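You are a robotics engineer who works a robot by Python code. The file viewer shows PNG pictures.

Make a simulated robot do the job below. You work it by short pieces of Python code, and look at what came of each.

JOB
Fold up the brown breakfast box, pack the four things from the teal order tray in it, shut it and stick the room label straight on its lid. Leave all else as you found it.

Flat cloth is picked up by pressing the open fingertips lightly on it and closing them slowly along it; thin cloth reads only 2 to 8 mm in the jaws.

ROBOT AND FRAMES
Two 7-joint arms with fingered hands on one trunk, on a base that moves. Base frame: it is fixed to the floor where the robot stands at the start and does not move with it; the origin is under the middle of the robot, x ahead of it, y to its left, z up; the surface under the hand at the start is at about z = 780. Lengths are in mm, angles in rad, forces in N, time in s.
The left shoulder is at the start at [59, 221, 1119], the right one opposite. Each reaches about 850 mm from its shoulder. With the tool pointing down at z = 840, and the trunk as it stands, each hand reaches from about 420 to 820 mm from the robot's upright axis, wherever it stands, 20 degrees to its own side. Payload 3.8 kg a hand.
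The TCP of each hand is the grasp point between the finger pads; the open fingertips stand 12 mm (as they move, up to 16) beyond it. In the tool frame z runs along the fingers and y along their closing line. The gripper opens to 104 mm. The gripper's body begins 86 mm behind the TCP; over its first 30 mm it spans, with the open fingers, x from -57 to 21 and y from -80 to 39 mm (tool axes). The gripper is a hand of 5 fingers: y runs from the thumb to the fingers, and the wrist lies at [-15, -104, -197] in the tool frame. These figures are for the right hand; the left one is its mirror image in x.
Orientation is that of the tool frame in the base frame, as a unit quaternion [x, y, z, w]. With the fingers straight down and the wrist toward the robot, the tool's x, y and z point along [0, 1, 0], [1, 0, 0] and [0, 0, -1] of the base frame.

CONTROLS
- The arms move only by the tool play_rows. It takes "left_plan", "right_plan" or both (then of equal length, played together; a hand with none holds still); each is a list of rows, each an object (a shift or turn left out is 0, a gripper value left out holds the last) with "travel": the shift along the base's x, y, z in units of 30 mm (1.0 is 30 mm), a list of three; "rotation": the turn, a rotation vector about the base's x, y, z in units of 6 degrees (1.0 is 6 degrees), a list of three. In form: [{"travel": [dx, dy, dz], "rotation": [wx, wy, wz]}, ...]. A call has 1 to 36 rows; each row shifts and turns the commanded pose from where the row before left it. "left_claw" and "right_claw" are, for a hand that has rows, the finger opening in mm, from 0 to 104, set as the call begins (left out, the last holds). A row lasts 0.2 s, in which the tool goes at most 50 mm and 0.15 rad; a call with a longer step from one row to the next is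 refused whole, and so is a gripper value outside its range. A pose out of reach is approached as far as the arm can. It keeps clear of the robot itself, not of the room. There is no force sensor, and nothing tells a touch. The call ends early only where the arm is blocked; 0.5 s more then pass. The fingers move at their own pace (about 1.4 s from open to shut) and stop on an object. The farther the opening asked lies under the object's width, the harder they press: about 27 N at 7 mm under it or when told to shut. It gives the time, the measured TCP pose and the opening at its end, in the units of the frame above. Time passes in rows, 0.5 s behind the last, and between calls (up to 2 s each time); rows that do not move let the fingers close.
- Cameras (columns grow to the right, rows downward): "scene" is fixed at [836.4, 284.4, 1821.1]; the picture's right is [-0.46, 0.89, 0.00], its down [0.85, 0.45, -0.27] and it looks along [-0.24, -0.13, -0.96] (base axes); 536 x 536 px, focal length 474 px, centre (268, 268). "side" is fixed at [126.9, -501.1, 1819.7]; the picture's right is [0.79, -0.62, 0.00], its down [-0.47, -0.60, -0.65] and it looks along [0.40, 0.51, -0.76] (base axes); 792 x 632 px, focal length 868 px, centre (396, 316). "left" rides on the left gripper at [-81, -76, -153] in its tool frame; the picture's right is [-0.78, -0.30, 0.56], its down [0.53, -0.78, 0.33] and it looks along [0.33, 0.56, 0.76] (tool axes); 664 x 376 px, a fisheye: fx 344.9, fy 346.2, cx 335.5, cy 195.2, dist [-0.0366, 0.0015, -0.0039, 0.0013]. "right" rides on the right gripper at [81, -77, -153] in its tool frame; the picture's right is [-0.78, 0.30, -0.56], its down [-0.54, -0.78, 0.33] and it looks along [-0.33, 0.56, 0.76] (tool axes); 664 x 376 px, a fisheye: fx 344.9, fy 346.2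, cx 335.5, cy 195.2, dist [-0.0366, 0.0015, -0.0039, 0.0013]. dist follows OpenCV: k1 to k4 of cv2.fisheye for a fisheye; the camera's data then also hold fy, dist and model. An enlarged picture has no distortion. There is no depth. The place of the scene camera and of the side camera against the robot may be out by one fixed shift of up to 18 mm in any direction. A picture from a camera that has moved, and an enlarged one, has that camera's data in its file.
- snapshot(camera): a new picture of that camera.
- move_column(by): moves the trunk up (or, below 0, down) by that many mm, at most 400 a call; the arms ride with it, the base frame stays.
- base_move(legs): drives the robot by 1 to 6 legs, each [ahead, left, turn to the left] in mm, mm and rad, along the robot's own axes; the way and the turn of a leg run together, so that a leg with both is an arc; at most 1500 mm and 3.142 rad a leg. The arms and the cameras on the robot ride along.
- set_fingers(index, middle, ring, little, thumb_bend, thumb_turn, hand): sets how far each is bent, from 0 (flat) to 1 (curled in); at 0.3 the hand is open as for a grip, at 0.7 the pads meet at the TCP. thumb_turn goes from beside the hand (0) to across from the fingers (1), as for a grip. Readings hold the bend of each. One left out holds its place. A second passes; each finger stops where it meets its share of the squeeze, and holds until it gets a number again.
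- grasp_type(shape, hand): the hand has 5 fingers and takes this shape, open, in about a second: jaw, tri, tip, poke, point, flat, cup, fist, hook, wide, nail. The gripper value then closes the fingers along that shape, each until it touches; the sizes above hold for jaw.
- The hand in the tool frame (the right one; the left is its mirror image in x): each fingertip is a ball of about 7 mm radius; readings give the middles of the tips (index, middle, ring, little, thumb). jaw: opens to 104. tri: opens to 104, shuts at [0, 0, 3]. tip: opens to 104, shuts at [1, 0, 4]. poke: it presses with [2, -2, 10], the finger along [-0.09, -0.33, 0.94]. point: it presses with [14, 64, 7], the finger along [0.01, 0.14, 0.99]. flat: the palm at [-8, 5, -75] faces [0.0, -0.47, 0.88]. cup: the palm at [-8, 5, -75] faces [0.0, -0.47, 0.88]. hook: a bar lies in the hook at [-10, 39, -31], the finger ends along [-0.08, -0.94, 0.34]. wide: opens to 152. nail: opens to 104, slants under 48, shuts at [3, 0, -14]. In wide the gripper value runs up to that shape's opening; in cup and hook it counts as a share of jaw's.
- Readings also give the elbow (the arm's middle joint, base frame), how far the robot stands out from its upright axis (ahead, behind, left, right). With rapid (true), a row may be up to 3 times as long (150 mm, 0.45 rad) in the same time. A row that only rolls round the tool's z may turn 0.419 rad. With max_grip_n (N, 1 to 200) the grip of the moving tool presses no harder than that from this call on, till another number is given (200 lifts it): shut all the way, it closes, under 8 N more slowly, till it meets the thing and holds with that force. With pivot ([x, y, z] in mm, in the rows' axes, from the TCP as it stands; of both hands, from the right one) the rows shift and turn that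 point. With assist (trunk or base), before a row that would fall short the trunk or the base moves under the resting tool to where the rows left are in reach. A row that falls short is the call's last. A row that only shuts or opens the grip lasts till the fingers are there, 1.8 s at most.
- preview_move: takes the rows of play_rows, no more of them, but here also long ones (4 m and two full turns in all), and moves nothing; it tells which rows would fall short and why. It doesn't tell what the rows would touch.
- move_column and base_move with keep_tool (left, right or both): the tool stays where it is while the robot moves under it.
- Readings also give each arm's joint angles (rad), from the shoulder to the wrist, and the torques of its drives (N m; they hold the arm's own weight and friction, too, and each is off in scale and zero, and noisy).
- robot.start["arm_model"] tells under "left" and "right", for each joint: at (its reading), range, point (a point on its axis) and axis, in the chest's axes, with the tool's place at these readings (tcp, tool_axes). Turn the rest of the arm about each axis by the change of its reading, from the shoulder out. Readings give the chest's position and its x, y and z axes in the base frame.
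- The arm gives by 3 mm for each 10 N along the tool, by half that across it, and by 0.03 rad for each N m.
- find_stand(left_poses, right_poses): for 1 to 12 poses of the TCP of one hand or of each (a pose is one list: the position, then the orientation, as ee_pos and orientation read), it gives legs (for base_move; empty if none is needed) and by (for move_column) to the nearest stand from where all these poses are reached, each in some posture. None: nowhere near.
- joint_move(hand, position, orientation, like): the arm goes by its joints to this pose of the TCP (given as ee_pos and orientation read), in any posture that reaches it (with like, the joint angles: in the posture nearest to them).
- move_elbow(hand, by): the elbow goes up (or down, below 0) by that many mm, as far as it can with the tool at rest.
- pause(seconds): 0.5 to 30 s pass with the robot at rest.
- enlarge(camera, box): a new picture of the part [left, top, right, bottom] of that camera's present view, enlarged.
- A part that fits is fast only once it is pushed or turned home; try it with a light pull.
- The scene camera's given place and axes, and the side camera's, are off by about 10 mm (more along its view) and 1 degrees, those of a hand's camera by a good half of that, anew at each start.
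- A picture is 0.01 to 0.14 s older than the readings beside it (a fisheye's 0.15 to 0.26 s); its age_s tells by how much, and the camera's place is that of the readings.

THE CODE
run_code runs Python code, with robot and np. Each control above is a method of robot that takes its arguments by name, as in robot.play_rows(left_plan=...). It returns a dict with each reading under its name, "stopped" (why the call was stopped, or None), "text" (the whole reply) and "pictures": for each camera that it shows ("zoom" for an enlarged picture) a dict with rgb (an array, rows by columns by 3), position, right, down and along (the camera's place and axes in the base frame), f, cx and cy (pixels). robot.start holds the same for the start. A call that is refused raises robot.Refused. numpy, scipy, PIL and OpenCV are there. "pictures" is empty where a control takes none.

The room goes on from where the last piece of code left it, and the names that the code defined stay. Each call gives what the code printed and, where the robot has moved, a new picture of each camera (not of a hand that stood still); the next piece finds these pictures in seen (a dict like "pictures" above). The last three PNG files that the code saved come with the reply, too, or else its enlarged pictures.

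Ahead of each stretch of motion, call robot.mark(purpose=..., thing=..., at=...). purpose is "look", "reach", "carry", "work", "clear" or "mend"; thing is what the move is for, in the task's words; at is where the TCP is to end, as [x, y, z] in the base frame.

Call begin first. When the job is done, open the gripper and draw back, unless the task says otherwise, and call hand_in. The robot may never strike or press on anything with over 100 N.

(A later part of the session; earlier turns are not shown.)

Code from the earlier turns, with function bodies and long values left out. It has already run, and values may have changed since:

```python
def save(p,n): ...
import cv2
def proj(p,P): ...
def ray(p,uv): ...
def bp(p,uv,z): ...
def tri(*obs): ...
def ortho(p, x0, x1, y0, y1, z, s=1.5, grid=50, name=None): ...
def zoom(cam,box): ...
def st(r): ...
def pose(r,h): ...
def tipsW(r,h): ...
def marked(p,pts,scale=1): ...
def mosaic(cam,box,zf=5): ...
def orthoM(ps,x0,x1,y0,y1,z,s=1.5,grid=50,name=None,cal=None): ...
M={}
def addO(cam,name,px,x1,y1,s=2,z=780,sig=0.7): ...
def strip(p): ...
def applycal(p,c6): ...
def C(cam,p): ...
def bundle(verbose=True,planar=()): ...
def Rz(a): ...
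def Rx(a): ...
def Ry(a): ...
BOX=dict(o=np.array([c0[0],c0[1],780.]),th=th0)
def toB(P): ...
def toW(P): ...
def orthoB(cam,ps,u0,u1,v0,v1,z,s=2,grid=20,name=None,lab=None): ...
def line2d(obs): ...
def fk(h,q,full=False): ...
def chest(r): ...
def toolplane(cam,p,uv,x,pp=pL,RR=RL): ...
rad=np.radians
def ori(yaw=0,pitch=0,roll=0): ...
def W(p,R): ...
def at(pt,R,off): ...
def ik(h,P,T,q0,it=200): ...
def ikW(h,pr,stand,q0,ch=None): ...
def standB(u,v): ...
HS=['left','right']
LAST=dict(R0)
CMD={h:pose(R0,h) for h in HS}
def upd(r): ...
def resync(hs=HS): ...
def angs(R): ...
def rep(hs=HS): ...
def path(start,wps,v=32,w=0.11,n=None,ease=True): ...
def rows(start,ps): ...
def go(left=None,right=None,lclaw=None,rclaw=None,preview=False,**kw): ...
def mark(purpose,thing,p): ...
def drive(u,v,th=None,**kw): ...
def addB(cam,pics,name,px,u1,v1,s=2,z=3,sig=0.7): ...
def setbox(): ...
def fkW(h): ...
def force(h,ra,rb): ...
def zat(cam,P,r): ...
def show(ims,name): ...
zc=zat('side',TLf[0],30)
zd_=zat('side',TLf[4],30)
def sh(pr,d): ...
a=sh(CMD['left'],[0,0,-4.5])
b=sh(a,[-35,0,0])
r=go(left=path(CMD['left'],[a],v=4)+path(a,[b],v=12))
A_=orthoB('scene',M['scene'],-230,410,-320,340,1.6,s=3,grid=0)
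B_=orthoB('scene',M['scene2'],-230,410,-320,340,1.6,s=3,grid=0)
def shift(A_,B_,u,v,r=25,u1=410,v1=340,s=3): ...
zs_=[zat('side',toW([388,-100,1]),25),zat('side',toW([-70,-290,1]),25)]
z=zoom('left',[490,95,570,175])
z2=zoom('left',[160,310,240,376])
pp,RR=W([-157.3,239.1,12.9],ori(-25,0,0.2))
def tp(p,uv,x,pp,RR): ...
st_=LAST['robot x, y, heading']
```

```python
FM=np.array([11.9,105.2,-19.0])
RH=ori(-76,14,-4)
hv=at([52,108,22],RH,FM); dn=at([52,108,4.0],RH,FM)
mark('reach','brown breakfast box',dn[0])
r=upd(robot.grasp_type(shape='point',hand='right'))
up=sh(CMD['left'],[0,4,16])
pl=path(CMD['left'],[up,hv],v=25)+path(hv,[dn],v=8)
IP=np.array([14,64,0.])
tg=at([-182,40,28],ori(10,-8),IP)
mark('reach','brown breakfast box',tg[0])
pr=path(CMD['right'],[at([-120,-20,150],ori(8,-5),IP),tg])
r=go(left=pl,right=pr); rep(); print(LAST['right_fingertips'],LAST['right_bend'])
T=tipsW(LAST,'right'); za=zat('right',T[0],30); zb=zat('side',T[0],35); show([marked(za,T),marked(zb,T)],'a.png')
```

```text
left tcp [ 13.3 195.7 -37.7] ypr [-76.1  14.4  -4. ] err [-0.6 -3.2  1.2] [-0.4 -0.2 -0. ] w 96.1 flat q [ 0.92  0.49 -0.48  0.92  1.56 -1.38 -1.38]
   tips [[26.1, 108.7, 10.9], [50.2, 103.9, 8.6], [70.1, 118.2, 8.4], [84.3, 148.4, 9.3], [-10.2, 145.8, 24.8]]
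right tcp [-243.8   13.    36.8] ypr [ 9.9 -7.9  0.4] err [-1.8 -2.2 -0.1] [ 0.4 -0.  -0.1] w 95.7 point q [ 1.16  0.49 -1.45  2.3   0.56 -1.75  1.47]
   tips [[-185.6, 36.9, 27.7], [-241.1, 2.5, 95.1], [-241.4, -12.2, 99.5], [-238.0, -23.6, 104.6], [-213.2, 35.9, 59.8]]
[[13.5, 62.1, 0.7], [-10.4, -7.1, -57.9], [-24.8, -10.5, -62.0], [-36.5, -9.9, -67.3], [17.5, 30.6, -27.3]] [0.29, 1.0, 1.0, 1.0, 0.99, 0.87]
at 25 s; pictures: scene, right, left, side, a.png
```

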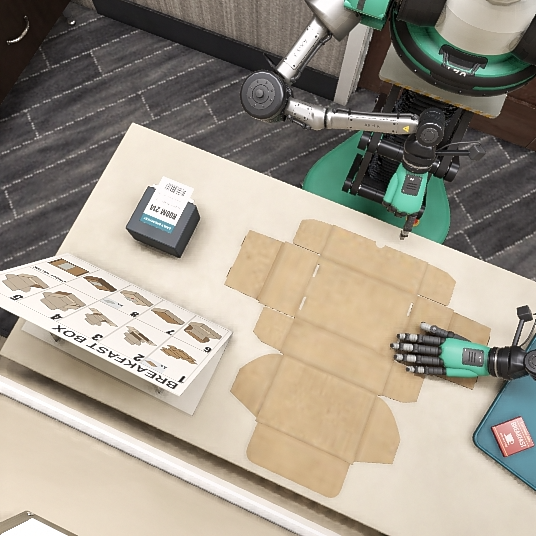

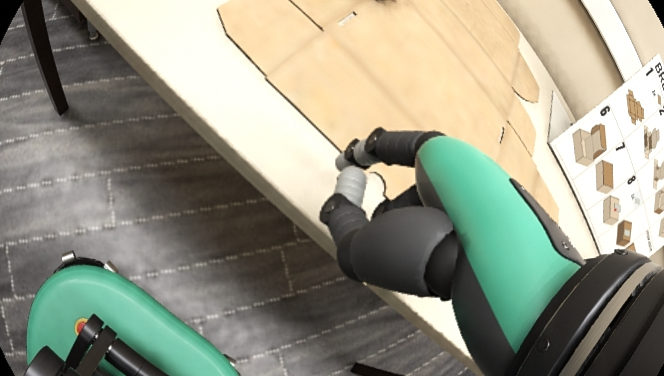

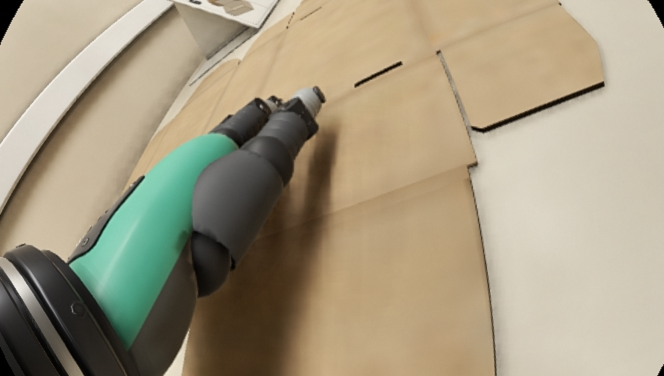

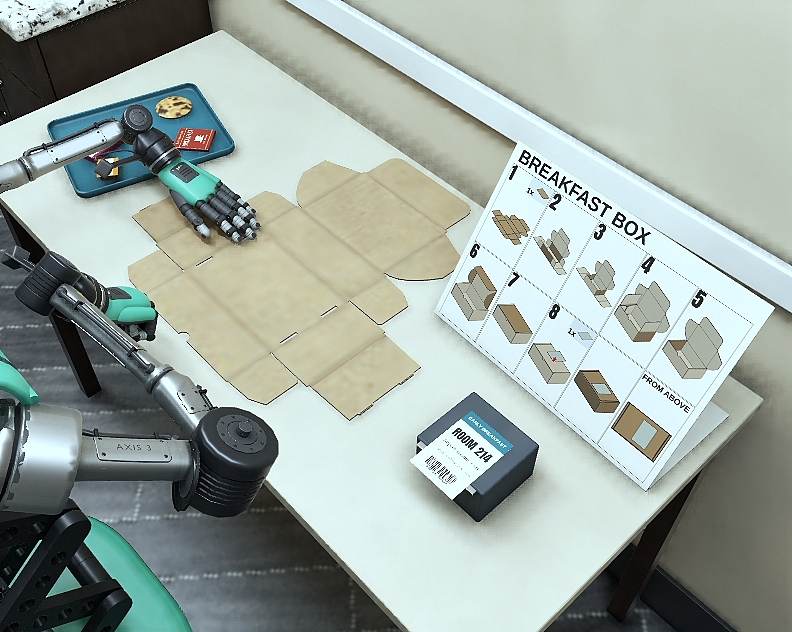

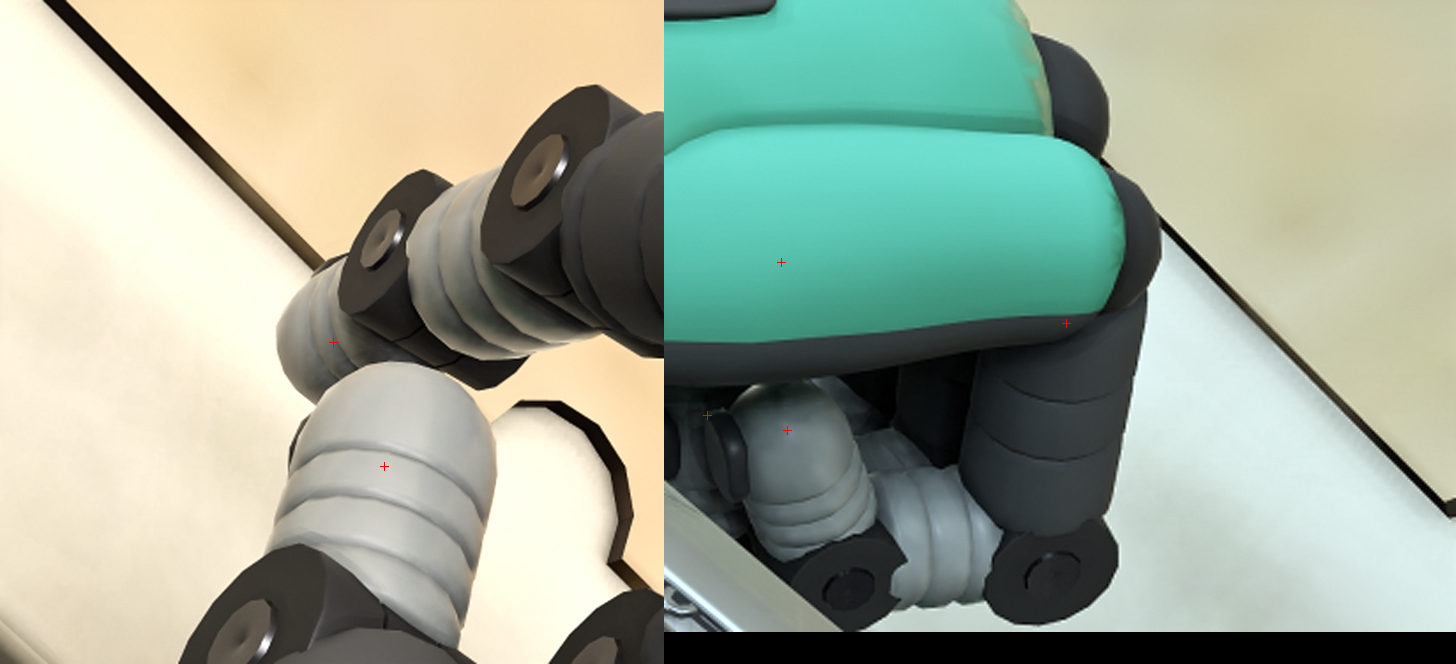

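```python
M['right3']=mosaic('right',[200,0,480,230],4)
orthoB('right',M['right3'],-225,-50,-20,200,1.6,s=5,grid=10,name='a.png')
zb=zat('scene',T[0],30); show([marked(zb,T)],'b.png')
```

```text
at 25 s; pictures: a.png, b.png
```

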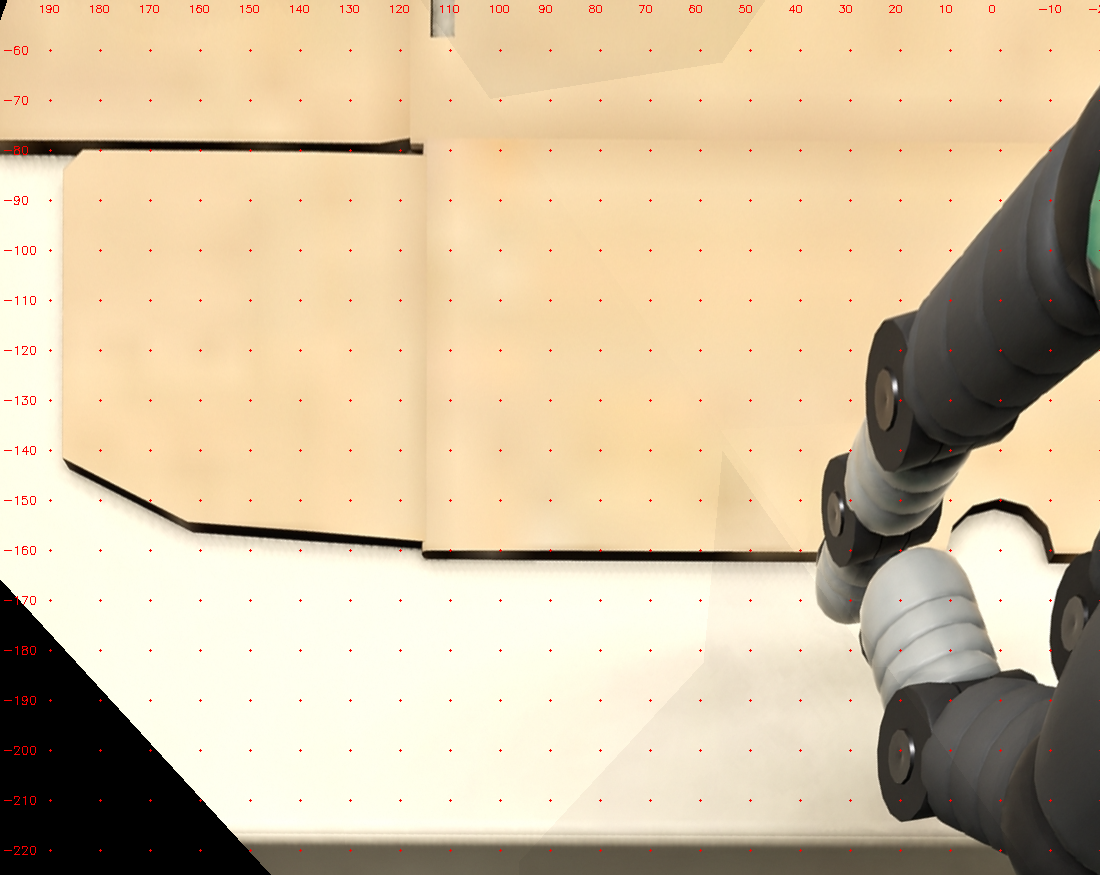

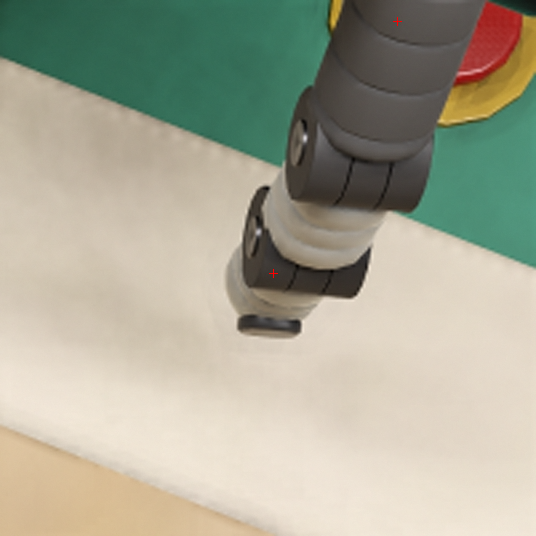

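```python
BIAS={'left':np.array([-0.2,-2.2,0]),'right':np.array([-1.6,-2.0,0])}   # measured - commanded, box axes
def A(h,pt,R,off=(0,0,0)): return at(np.asarray(pt,float)-BIAS[h],R,off)
IP=np.array([13.5,62.1,0.7])
Rn=ori(3,-7)
a=A('right',[-173,38,7.2],Rn,IP); b=A('right',[-163.5,38,7.2],Rn,IP)
mark('reach','brown breakfast box',b[0])
r=go(right=path(CMD['right'],[A('right',[-175,38,14],Rn,IP),a],v=8)+path(a,[b],v=3)); rep(); print(LAST['right_fingertips'][0],LAST['right_joint torques'])
T=tipsW(LAST,'right'); za=zat('right',T[0],30); zb=zat('scene',T[0],30); show([marked(za,T),marked(zb,T)],'a.png')
```

```text
left tcp [ 13.5 195.5 -37.9] ypr [-76.   14.2  -3.8] err [-0.4 -3.4  1. ] [-0.1 -0.2  0.1] w 96.1 flat q [ 0.92  0.49 -0.48  0.93  1.56 -1.38 -1.37]
   tips [[26.3, 108.3, 10.3], [51.5, 104.0, 9.3], [70.1, 117.6, 8.9], [84.7, 148.0, 9.3], [-10.0, 145.2, 24.3]]
right tcp [-222.3   21.2   16.2] ypr [ 3.2 -7.   0.1] err [ 0.3 -2.1  0.7] [ 0.1 -0.   0.2] w 95.7 point q [ 1.13  0.44 -1.47  2.2   0.49 -1.76  1.54]
   tips [[-161.6, 38.1, 8.0], [-221.8, 10.7, 74.5], [-223.8, -3.9, 79.0], [-221.9, -15.5, 84.1], [-189.7, 40.5, 39.6]]
[13.5, 62.1, 0.7] [10.77, 0.36, 5.59, 3.55, -1.03, -0.02, 0.02]
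at 28 s; pictures: scene, right, side, a.png
```

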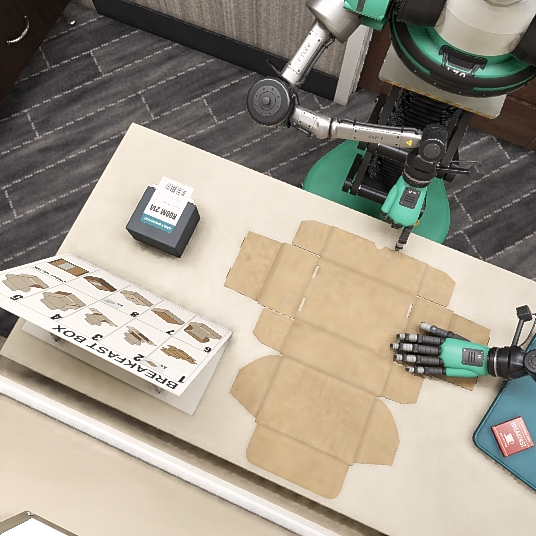

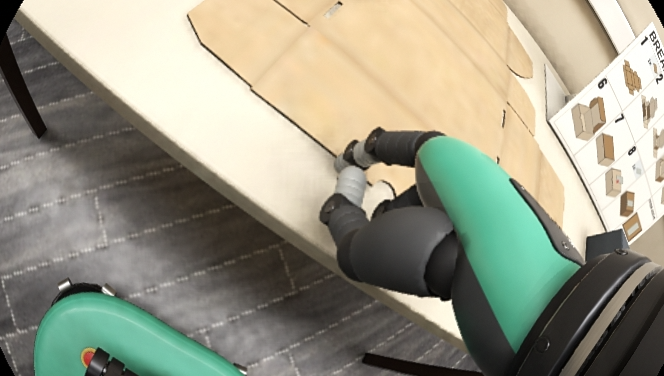

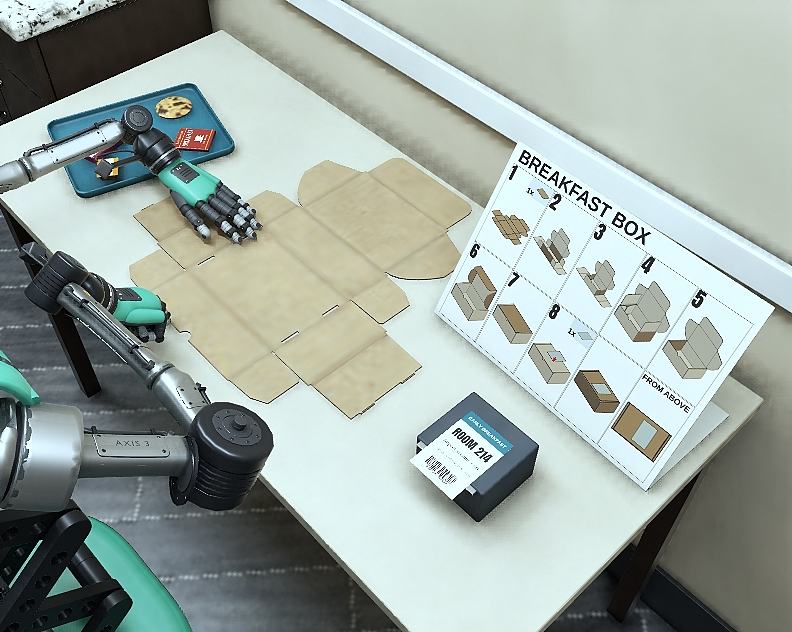

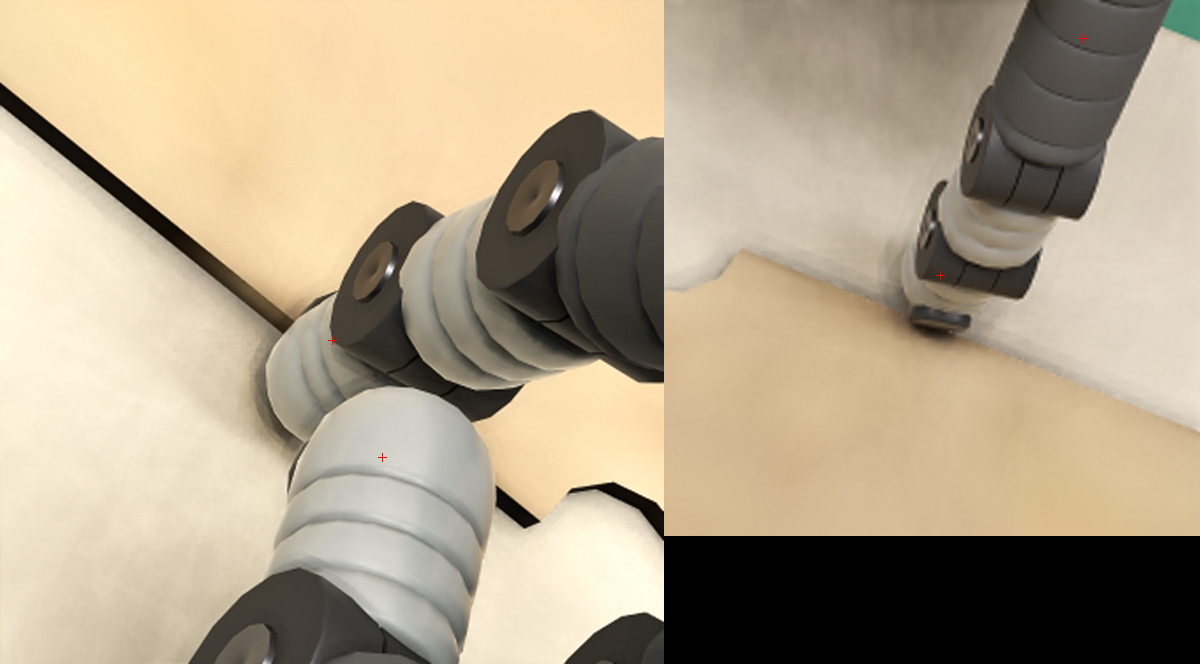

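```python
CP=IP+Rn.T@np.array([6,0,-6.4])
p0=toB(CMD['right'][0]+CMD['right'][1]@CP); print(p0)
cr=np.array([p0[0]+82.0,p0[1],1.2])
def arcF(al,r,pi,yaw=3): return at(cr+[-r*np.cos(rad(al)),0,r*np.sin(rad(al))],ori(yaw,pi),CP)
wp=[arcF(3,81,-7),arcF(8,80.3,-6),arcF(15,79.8,-2),arcF(22,79.3,3),arcF(30,79,10)]
mark('work','brown breakfast box',wp[-1][0])
r=go(right=path(CMD['right'],wp,v=7,w=0.06)); rep(); print(LAST['right_fingertips'][0])
T=tipsW(LAST,'right'); za=zat('right',T[0],40); zb=zat('scene',T[0],40); zc=zat('side',toW([-60,0,0]),200); show([za,zb],'a.png'); show([zc],'b.png')
```

```text
[-155.9   40.     0.8]
left tcp [ 14.2 194.8 -36.3] ypr [-76.   14.6  -3.9] err [ 0.3 -4.2  2.6] [-0.6 -0.3  0.1] w 96.1 flat q [ 0.92  0.49 -0.47  0.93  1.56 -1.38 -1.37]
   tips [[27.1, 107.9, 12.6], [51.8, 103.6, 9.6], [70.7, 118.9, 9.2], [86.1, 147.4, 12.8], [-9.3, 145.0, 26.3]]
right tcp [-210.7   20.7   35.3] ypr [3.2 9.9 0.3] err [-0.3 -2.5  0.3] [0.3 0.1 0.2] w 0.0 point q [ 1.18  0.44 -1.62  2.29  0.17 -1.81  1.64]
   tips [[-150.2, 37.5, 46.5], [-227.1, 9.1, 91.0], [-230.3, -5.5, 94.4], [-230.0, -17.3, 99.7], [-186.3, 39.5, 67.6]]
[13.4, 62.4, -0.4]
at 30 s; pictures: scene, right, side, a.png, b.png
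```

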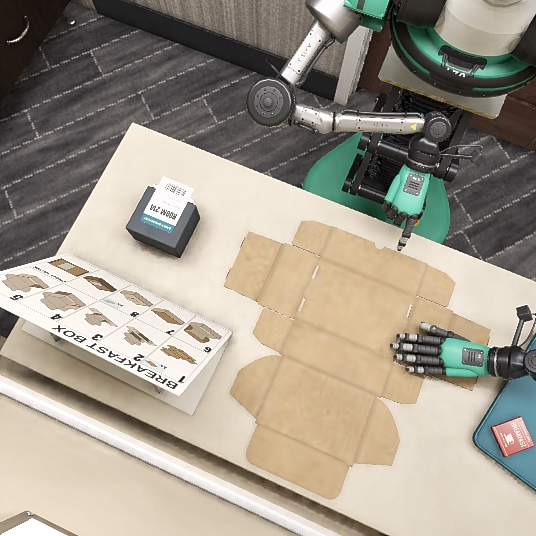

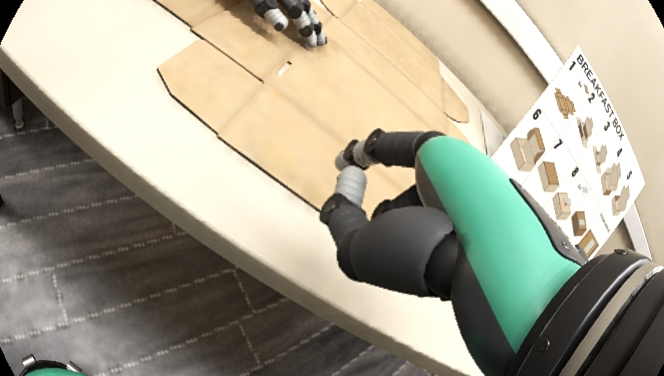

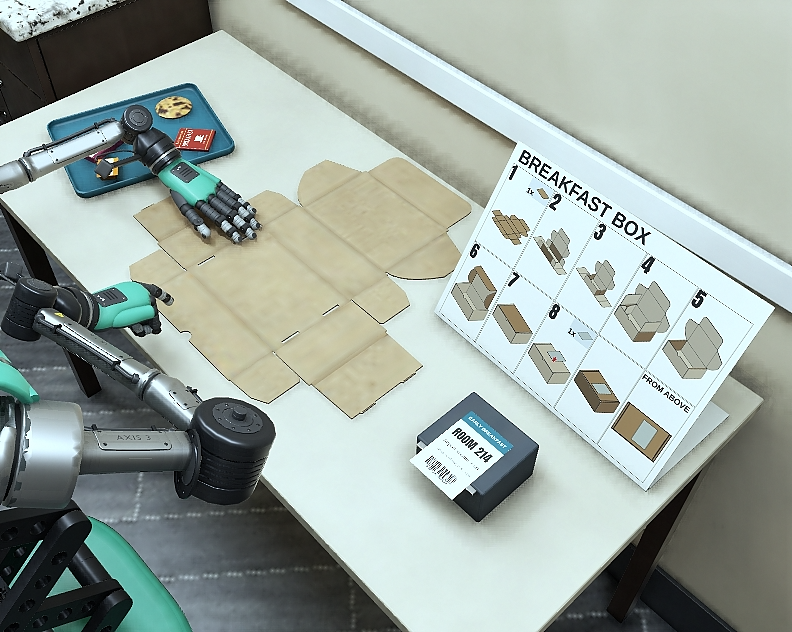

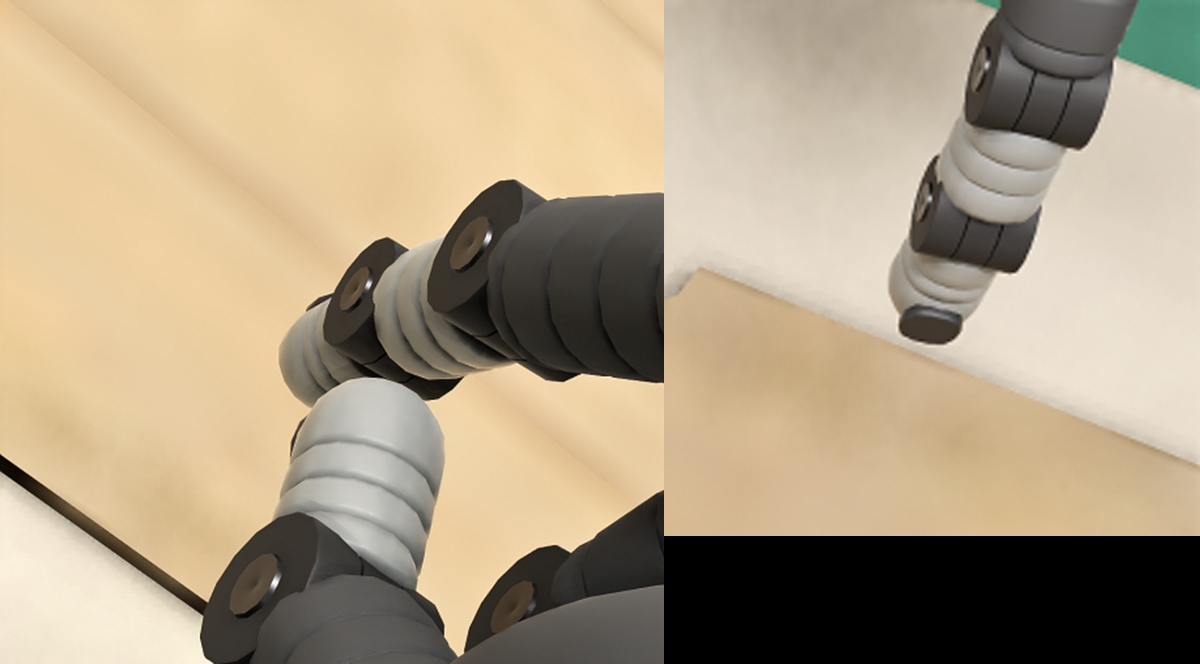

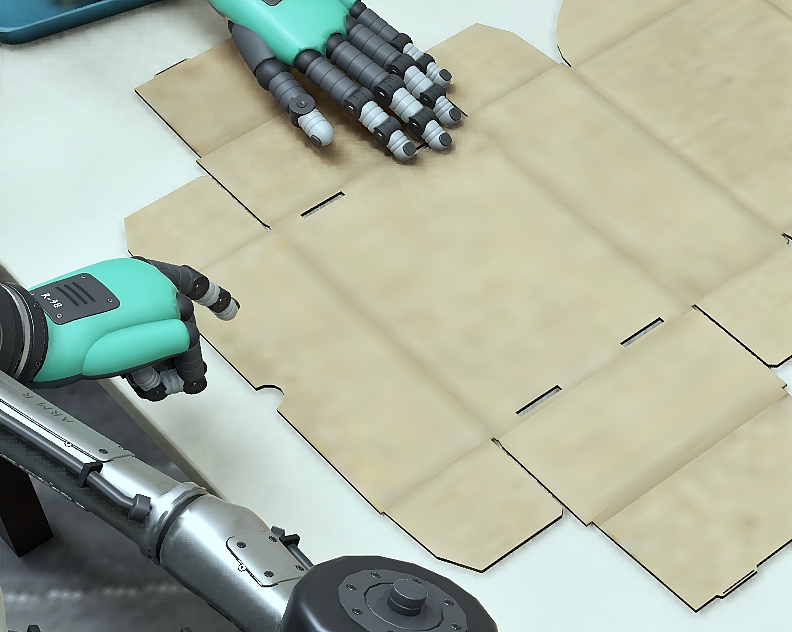

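```python
M['s']=mosaic('scene',[210,200,510,510],4)
B_=orthoB('scene',M['s'],-230,410,-320,340,1.6,s=3,grid=0)
for uv in [(375,90),(375,-90),(278,182),(278,-182),(70,-290),(-70,-290),(-142,188),(-142,-188),(-160,-115)]: print(uv,shift(A_,B_,*uv))
HK=np.array([-10.7,40.3,-7.1])
def mir(h,p): return np.asarray(p,float)*([-1,1,1] if h=='left' else 1)
st_=LAST['robot x, y, heading']
for h,s in [('left',1),('right',-1)]:
    for u in [85,-100]: print(h,ikW(h,at([u,s*250,9],ori(-s*10,18),mir(h,HK)),st_,LAST[h+'_joint angles']))
```

```text
(375, 90) (np.float32(3.07), np.float32(0.66), 0.999)
(375, -90) (np.float32(3.43), np.float32(0.67), 0.999)
(278, 182) (np.float32(2.84), np.float32(0.46), 0.999)
(278, -182) (np.float32(3.66), np.float32(0.43), 0.999)
(70, -290) (np.float32(3.96), np.float32(-0.09), 0.998)
(-70, -290) (np.float32(3.88), np.float32(-0.44), 0.999)
(-142, 188) (np.float32(2.79), np.float32(-0.57), 0.999)
(-142, -188) (np.float32(3.64), np.float32(-0.63), 0.999)
(-160, -115) (np.float32(3.47), np.float32(-0.62), 0.998)
left (array([ 0.45,  0.6 , -0.31,  1.67,  0.51, -0.8 ,  0.18]), np.float64(0.0), np.float64(0.0), array([-425.,  370.,  111.]))
left (array([-0.33,  0.62,  0.09,  2.3 ,  0.4 , -0.78,  0.23]), np.float64(0.0), np.float64(0.0), array([-607.,  382.,  118.]))
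right (array([ 1.22,  1.04, -1.47,  1.7 ,  0.35, -0.56,  1.15]), np.float64(0.0), np.float64(0.0), array([-361., -467.,  255.]))
right (array([ 1.  ,  1.47, -1.55,  2.33, -0.15, -0.73,  1.57]), np.float64(0.0), np.float64(0.0), array([-468., -519.,  301.]))
at 30 s; pictures: 189_zoom.png, 190_zoom.png, 191_zoom.png
```

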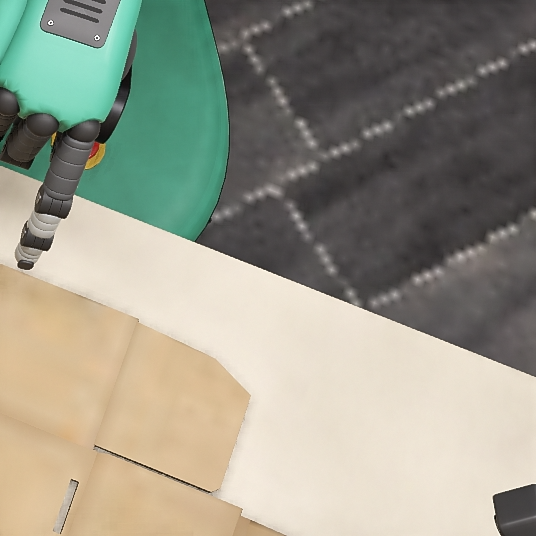

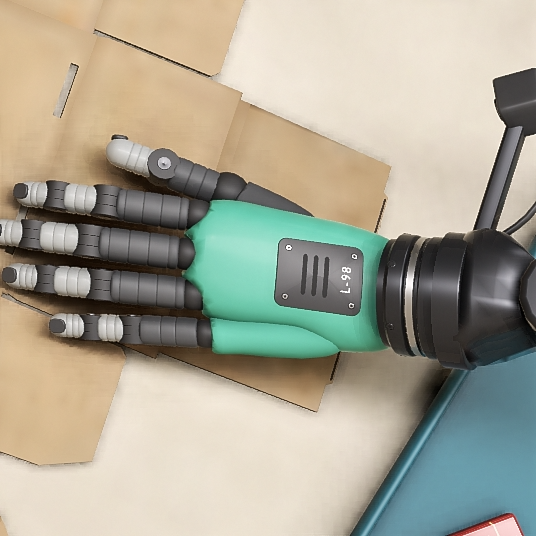

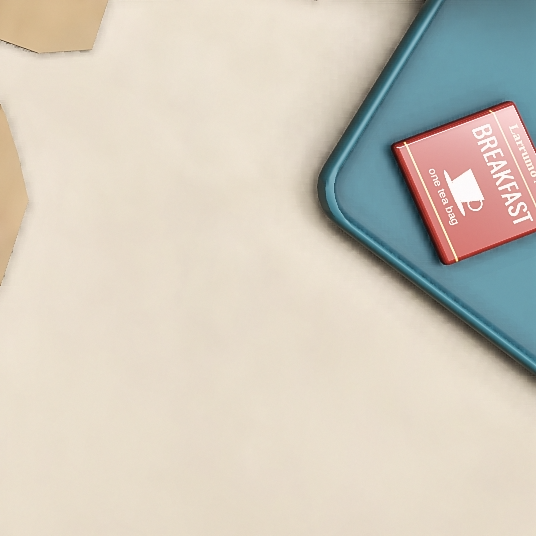

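```python
tl=A('left',[88,250,42],ori(-10,18),mir('left',HK)); tr=A('right',[88,-250,42],ori(10,18),HK)
mark('reach','brown breakfast box',tr[0])
pl=path(CMD['left'],[sh(CMD['left'],[0,5,35]),tl],v=30)
pr=path(CMD['right'],[A('right',[-60,-110,90],ori(6,14),IP),tr],v=36)
r=go(left=pl,right=pr)
r=upd(robot.grasp_type(shape='hook',hand='left')); r=upd(robot.grasp_type(shape='hook',hand='right')); rep()
for h in HS: print(LAST[h+'_fingertips'])
TL,TR=tipsW(LAST,'left'),tipsW(LAST,'right')
za=zat('side',TL[1],35); zb=zat('side',TR[1],35); show([marked(za,TL),marked(zb,TR)],'a.png')
zc=zat('left',TL[1],45); zd_=zat('right',TR[1],45); show([marked(zc,TL),marked(zd_,TR)],'b.png')
```

```text
left tcp [ 50.1 245.8  23.3] ypr [-10.1  17.8  -0.1] err [-0.6 -2.1  0.5] [-0.   0.2 -0.1] w 39.9 hook q [ 0.51  0.61 -0.3   1.71  0.54 -0.88  0.18]
   tips [[74.7, 232.7, 48.0], [83.3, 250.6, 43.7], [78.8, 268.9, 47.2], [69.2, 287.5, 59.6], [74.4, 191.0, 78.5]]
right tcp [  52.4 -246.9   23.9] ypr [10.  18.1 -0.1] err [ 0.2 -3.1  1.1] [-0.  -0.1  0. ] w 40.0 hook q [ 1.32  1.07 -1.5   1.74  0.47 -0.59  1.08]
   tips [[79.2, -233.7, 48.6], [87.8, -251.2, 44.7], [81.7, -269.4, 47.7], [74.8, -291.6, 57.5], [76.8, -192.8, 78.1]]
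[[-8.7, 32.8, -15.4], [10.5, 36.5, -9.7], [27.7, 30.3, -15.4], [44.3, 22.0, -31.1], [-49.8, 48.7, -42.3]]
[[8.3, 35.0, -14.5], [-10.4, 38.9, -9.1], [-27.3, 31.1, -14.8], [-48.0, 24.0, -27.5], [48.9, 48.7, -41.2]]
at 36 s; pictures: scene, right, left, side, a.png, b.png
```

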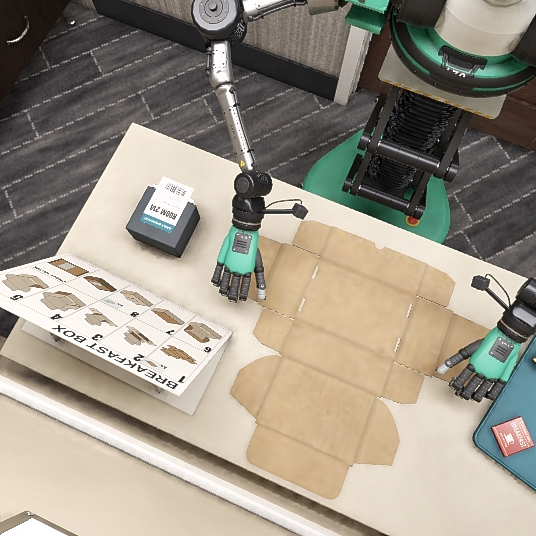

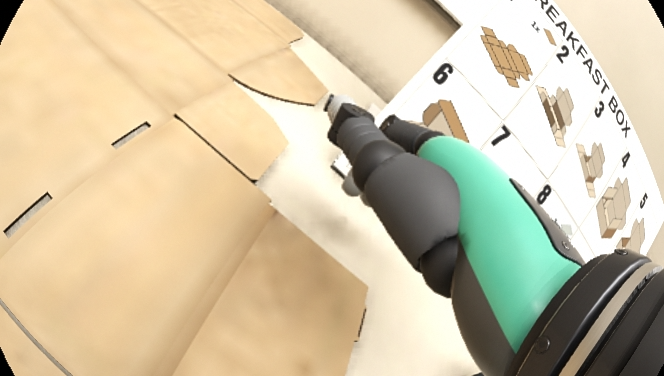

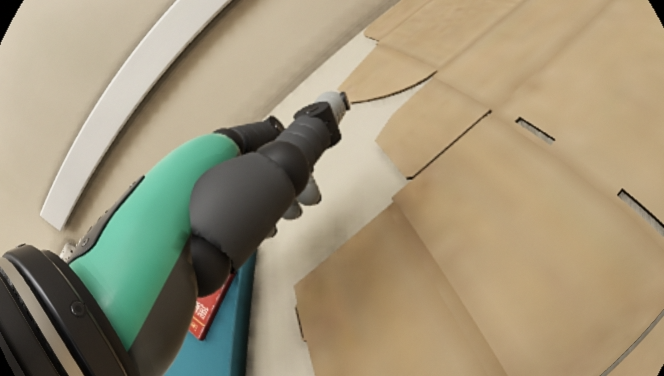

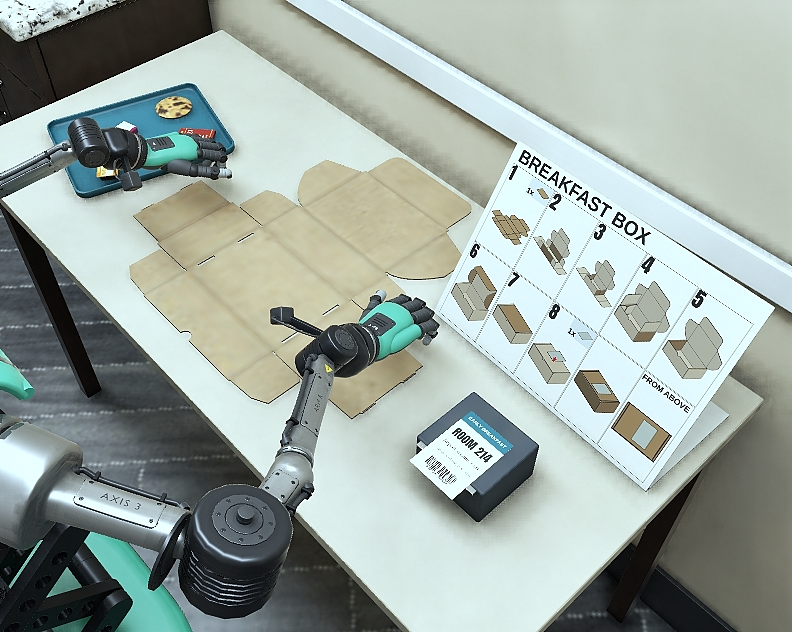

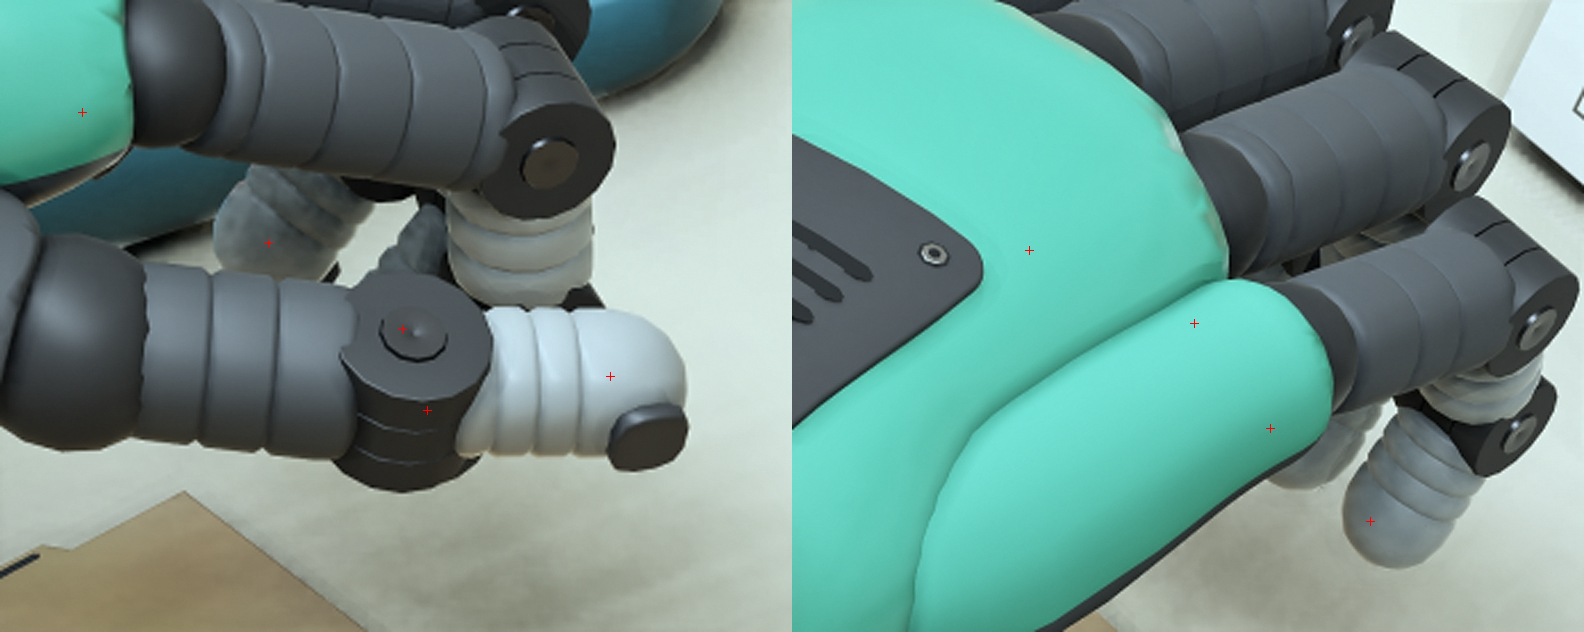

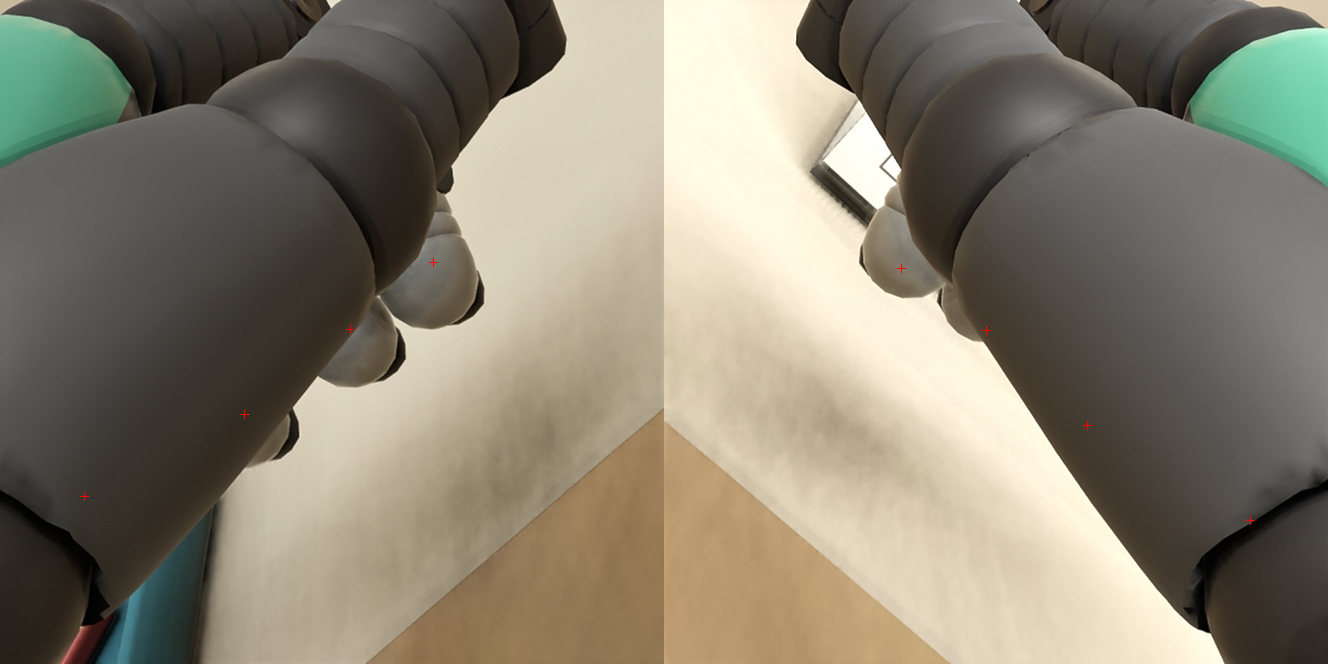

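```python
pp,RR=pose(LAST,'left')
print('idx PIP',tp(za,(550,162),-20,pp,RR),'MCP',tp(za,(165,70),-12,pp,RR),'midPIP',tp(za,(530,12),0,pp,RR),'ring tip',tp(za,(275,230),28,pp,RR),'ring dip',tp(za,(375,165),29,pp,RR), 'ring nail',tp(za,(335,275),28,pp,RR))
pp,RR=pose(LAST,'right')
print('little PIP',tp(zb,(745,328),-60,pp,RR),'DIP',tp(zb,(725,433),-58,pp,RR),'tip',tp(zb,(603,512),-48,pp,RR),'ringPIP',tp(zb,(675,168),-40,pp,RR),'midPIP',tp(zb,(562,42),-20,pp,RR))
sa=zat('scene',TL[1],60); sb=zat('scene',TR[1],60); show([marked(sa,TL),marked(sb,TR)],'a.png')
```

```text
idx PIP [-20.   57.8 -44.9] MCP [-12.   29.1 -78. ] midPIP [  0.   66.2 -46.1] ring tip [ 28.   31.8 -16.2] ring dip [ 29.   45.1 -15. ] ring nail [28.  34.6 -6. ]
little PIP [-60.   44.2 -52.2] DIP [-58.   38.8 -33.6] tip [-48.   27.5 -23.2] ringPIP [-40.   58.2 -45. ] midPIP [-20.  65. -43.]
at 36 s; pictures: a.png
```

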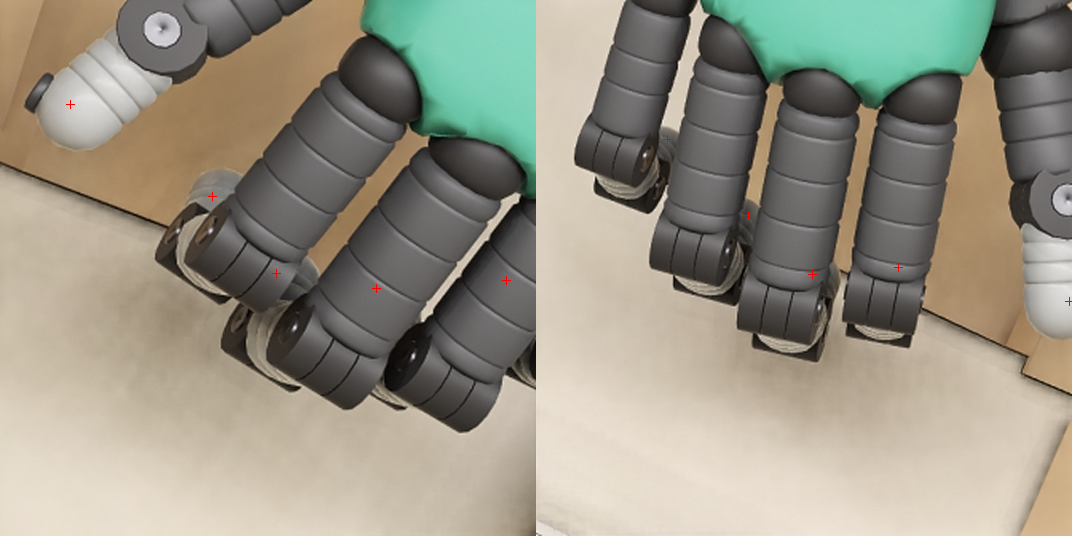

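```python
BIAS={'left':np.array([-0.3,-2.4,0.4]),'right':np.array([-0.4,-2.4,0.4])}
HKs={h:np.array(LAST[h+'_fingertips'][1]) for h in HS}
def hk(h,u,w): s=1 if h=='left' else -1; return A(h,[u,s*250,w],ori(-s*6,24),HKs[h])
mark('work','brown breakfast box',hk('right',-102,7.5)[0])
pl={h:path(CMD[h],[hk(h,90,18),hk(h,88,7.3)],n=8)+path(hk(h,88,7.3),[hk(h,50,7.3)],v=9) for h in HS}
r=go(**pl); rep()
for h in HS: print(LAST[h+'_fingertips'])
TL,TR=tipsW(LAST,'left'),tipsW(LAST,'right')
zc=zat('left',TL[1],35); zd_=zat('right',TR[1],35); show([marked(zc,TL),marked(zd_,TR)],'b.png')
orthoB('scene',[zoom('scene',[210,190,510,510])],-270,410,-320,340,1.6,s=1.2,name='c.png');
```

```text
left tcp [ 20.3 243.3 -13.3] ypr [-6.1 23.9  0.1] err [ 0.3 -1.8  3.5] [ 0.1  0.1 -0.1] w 39.6 hook q [ 0.27  0.56 -0.23  1.81  0.3  -0.71  0.31]
   tips [[42.9, 232.0, 14.1], [51.2, 249.6, 11.9], [44.5, 268.5, 13.1], [32.4, 286.4, 24.1], [42.2, 190.7, 45.0]]
right tcp [  17.4 -242.5  -15.6] ypr [ 6.1 24.   0.2] err [-0.3 -1.9  1.6] [0.2 0.  0.1] w 40.3 hook q [ 1.06  1.1  -1.4   1.84 -0.03 -0.65  1.48]
   tips [[40.9, -232.3, 14.1], [48.2, -249.2, 10.3], [41.9, -268.3, 11.9], [30.2, -288.6, 20.6], [40.4, -190.2, 42.9]]
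[[-8.7, 32.8, -15.4], [9.6, 37.7, -10.8], [27.7, 30.3, -15.4], [44.3, 22.0, -31.1], [-49.8, 48.7, -42.3]]
[[7.7, 34.4, -17.1], [-9.8, 37.9, -11.5], [-28.2, 31.0, -16.4], [-47.1, 22.0, -30.0], [49.8, 49.7, -41.7]]
at 40 s; pictures: scene, right, left, side, b.png, c.png
```

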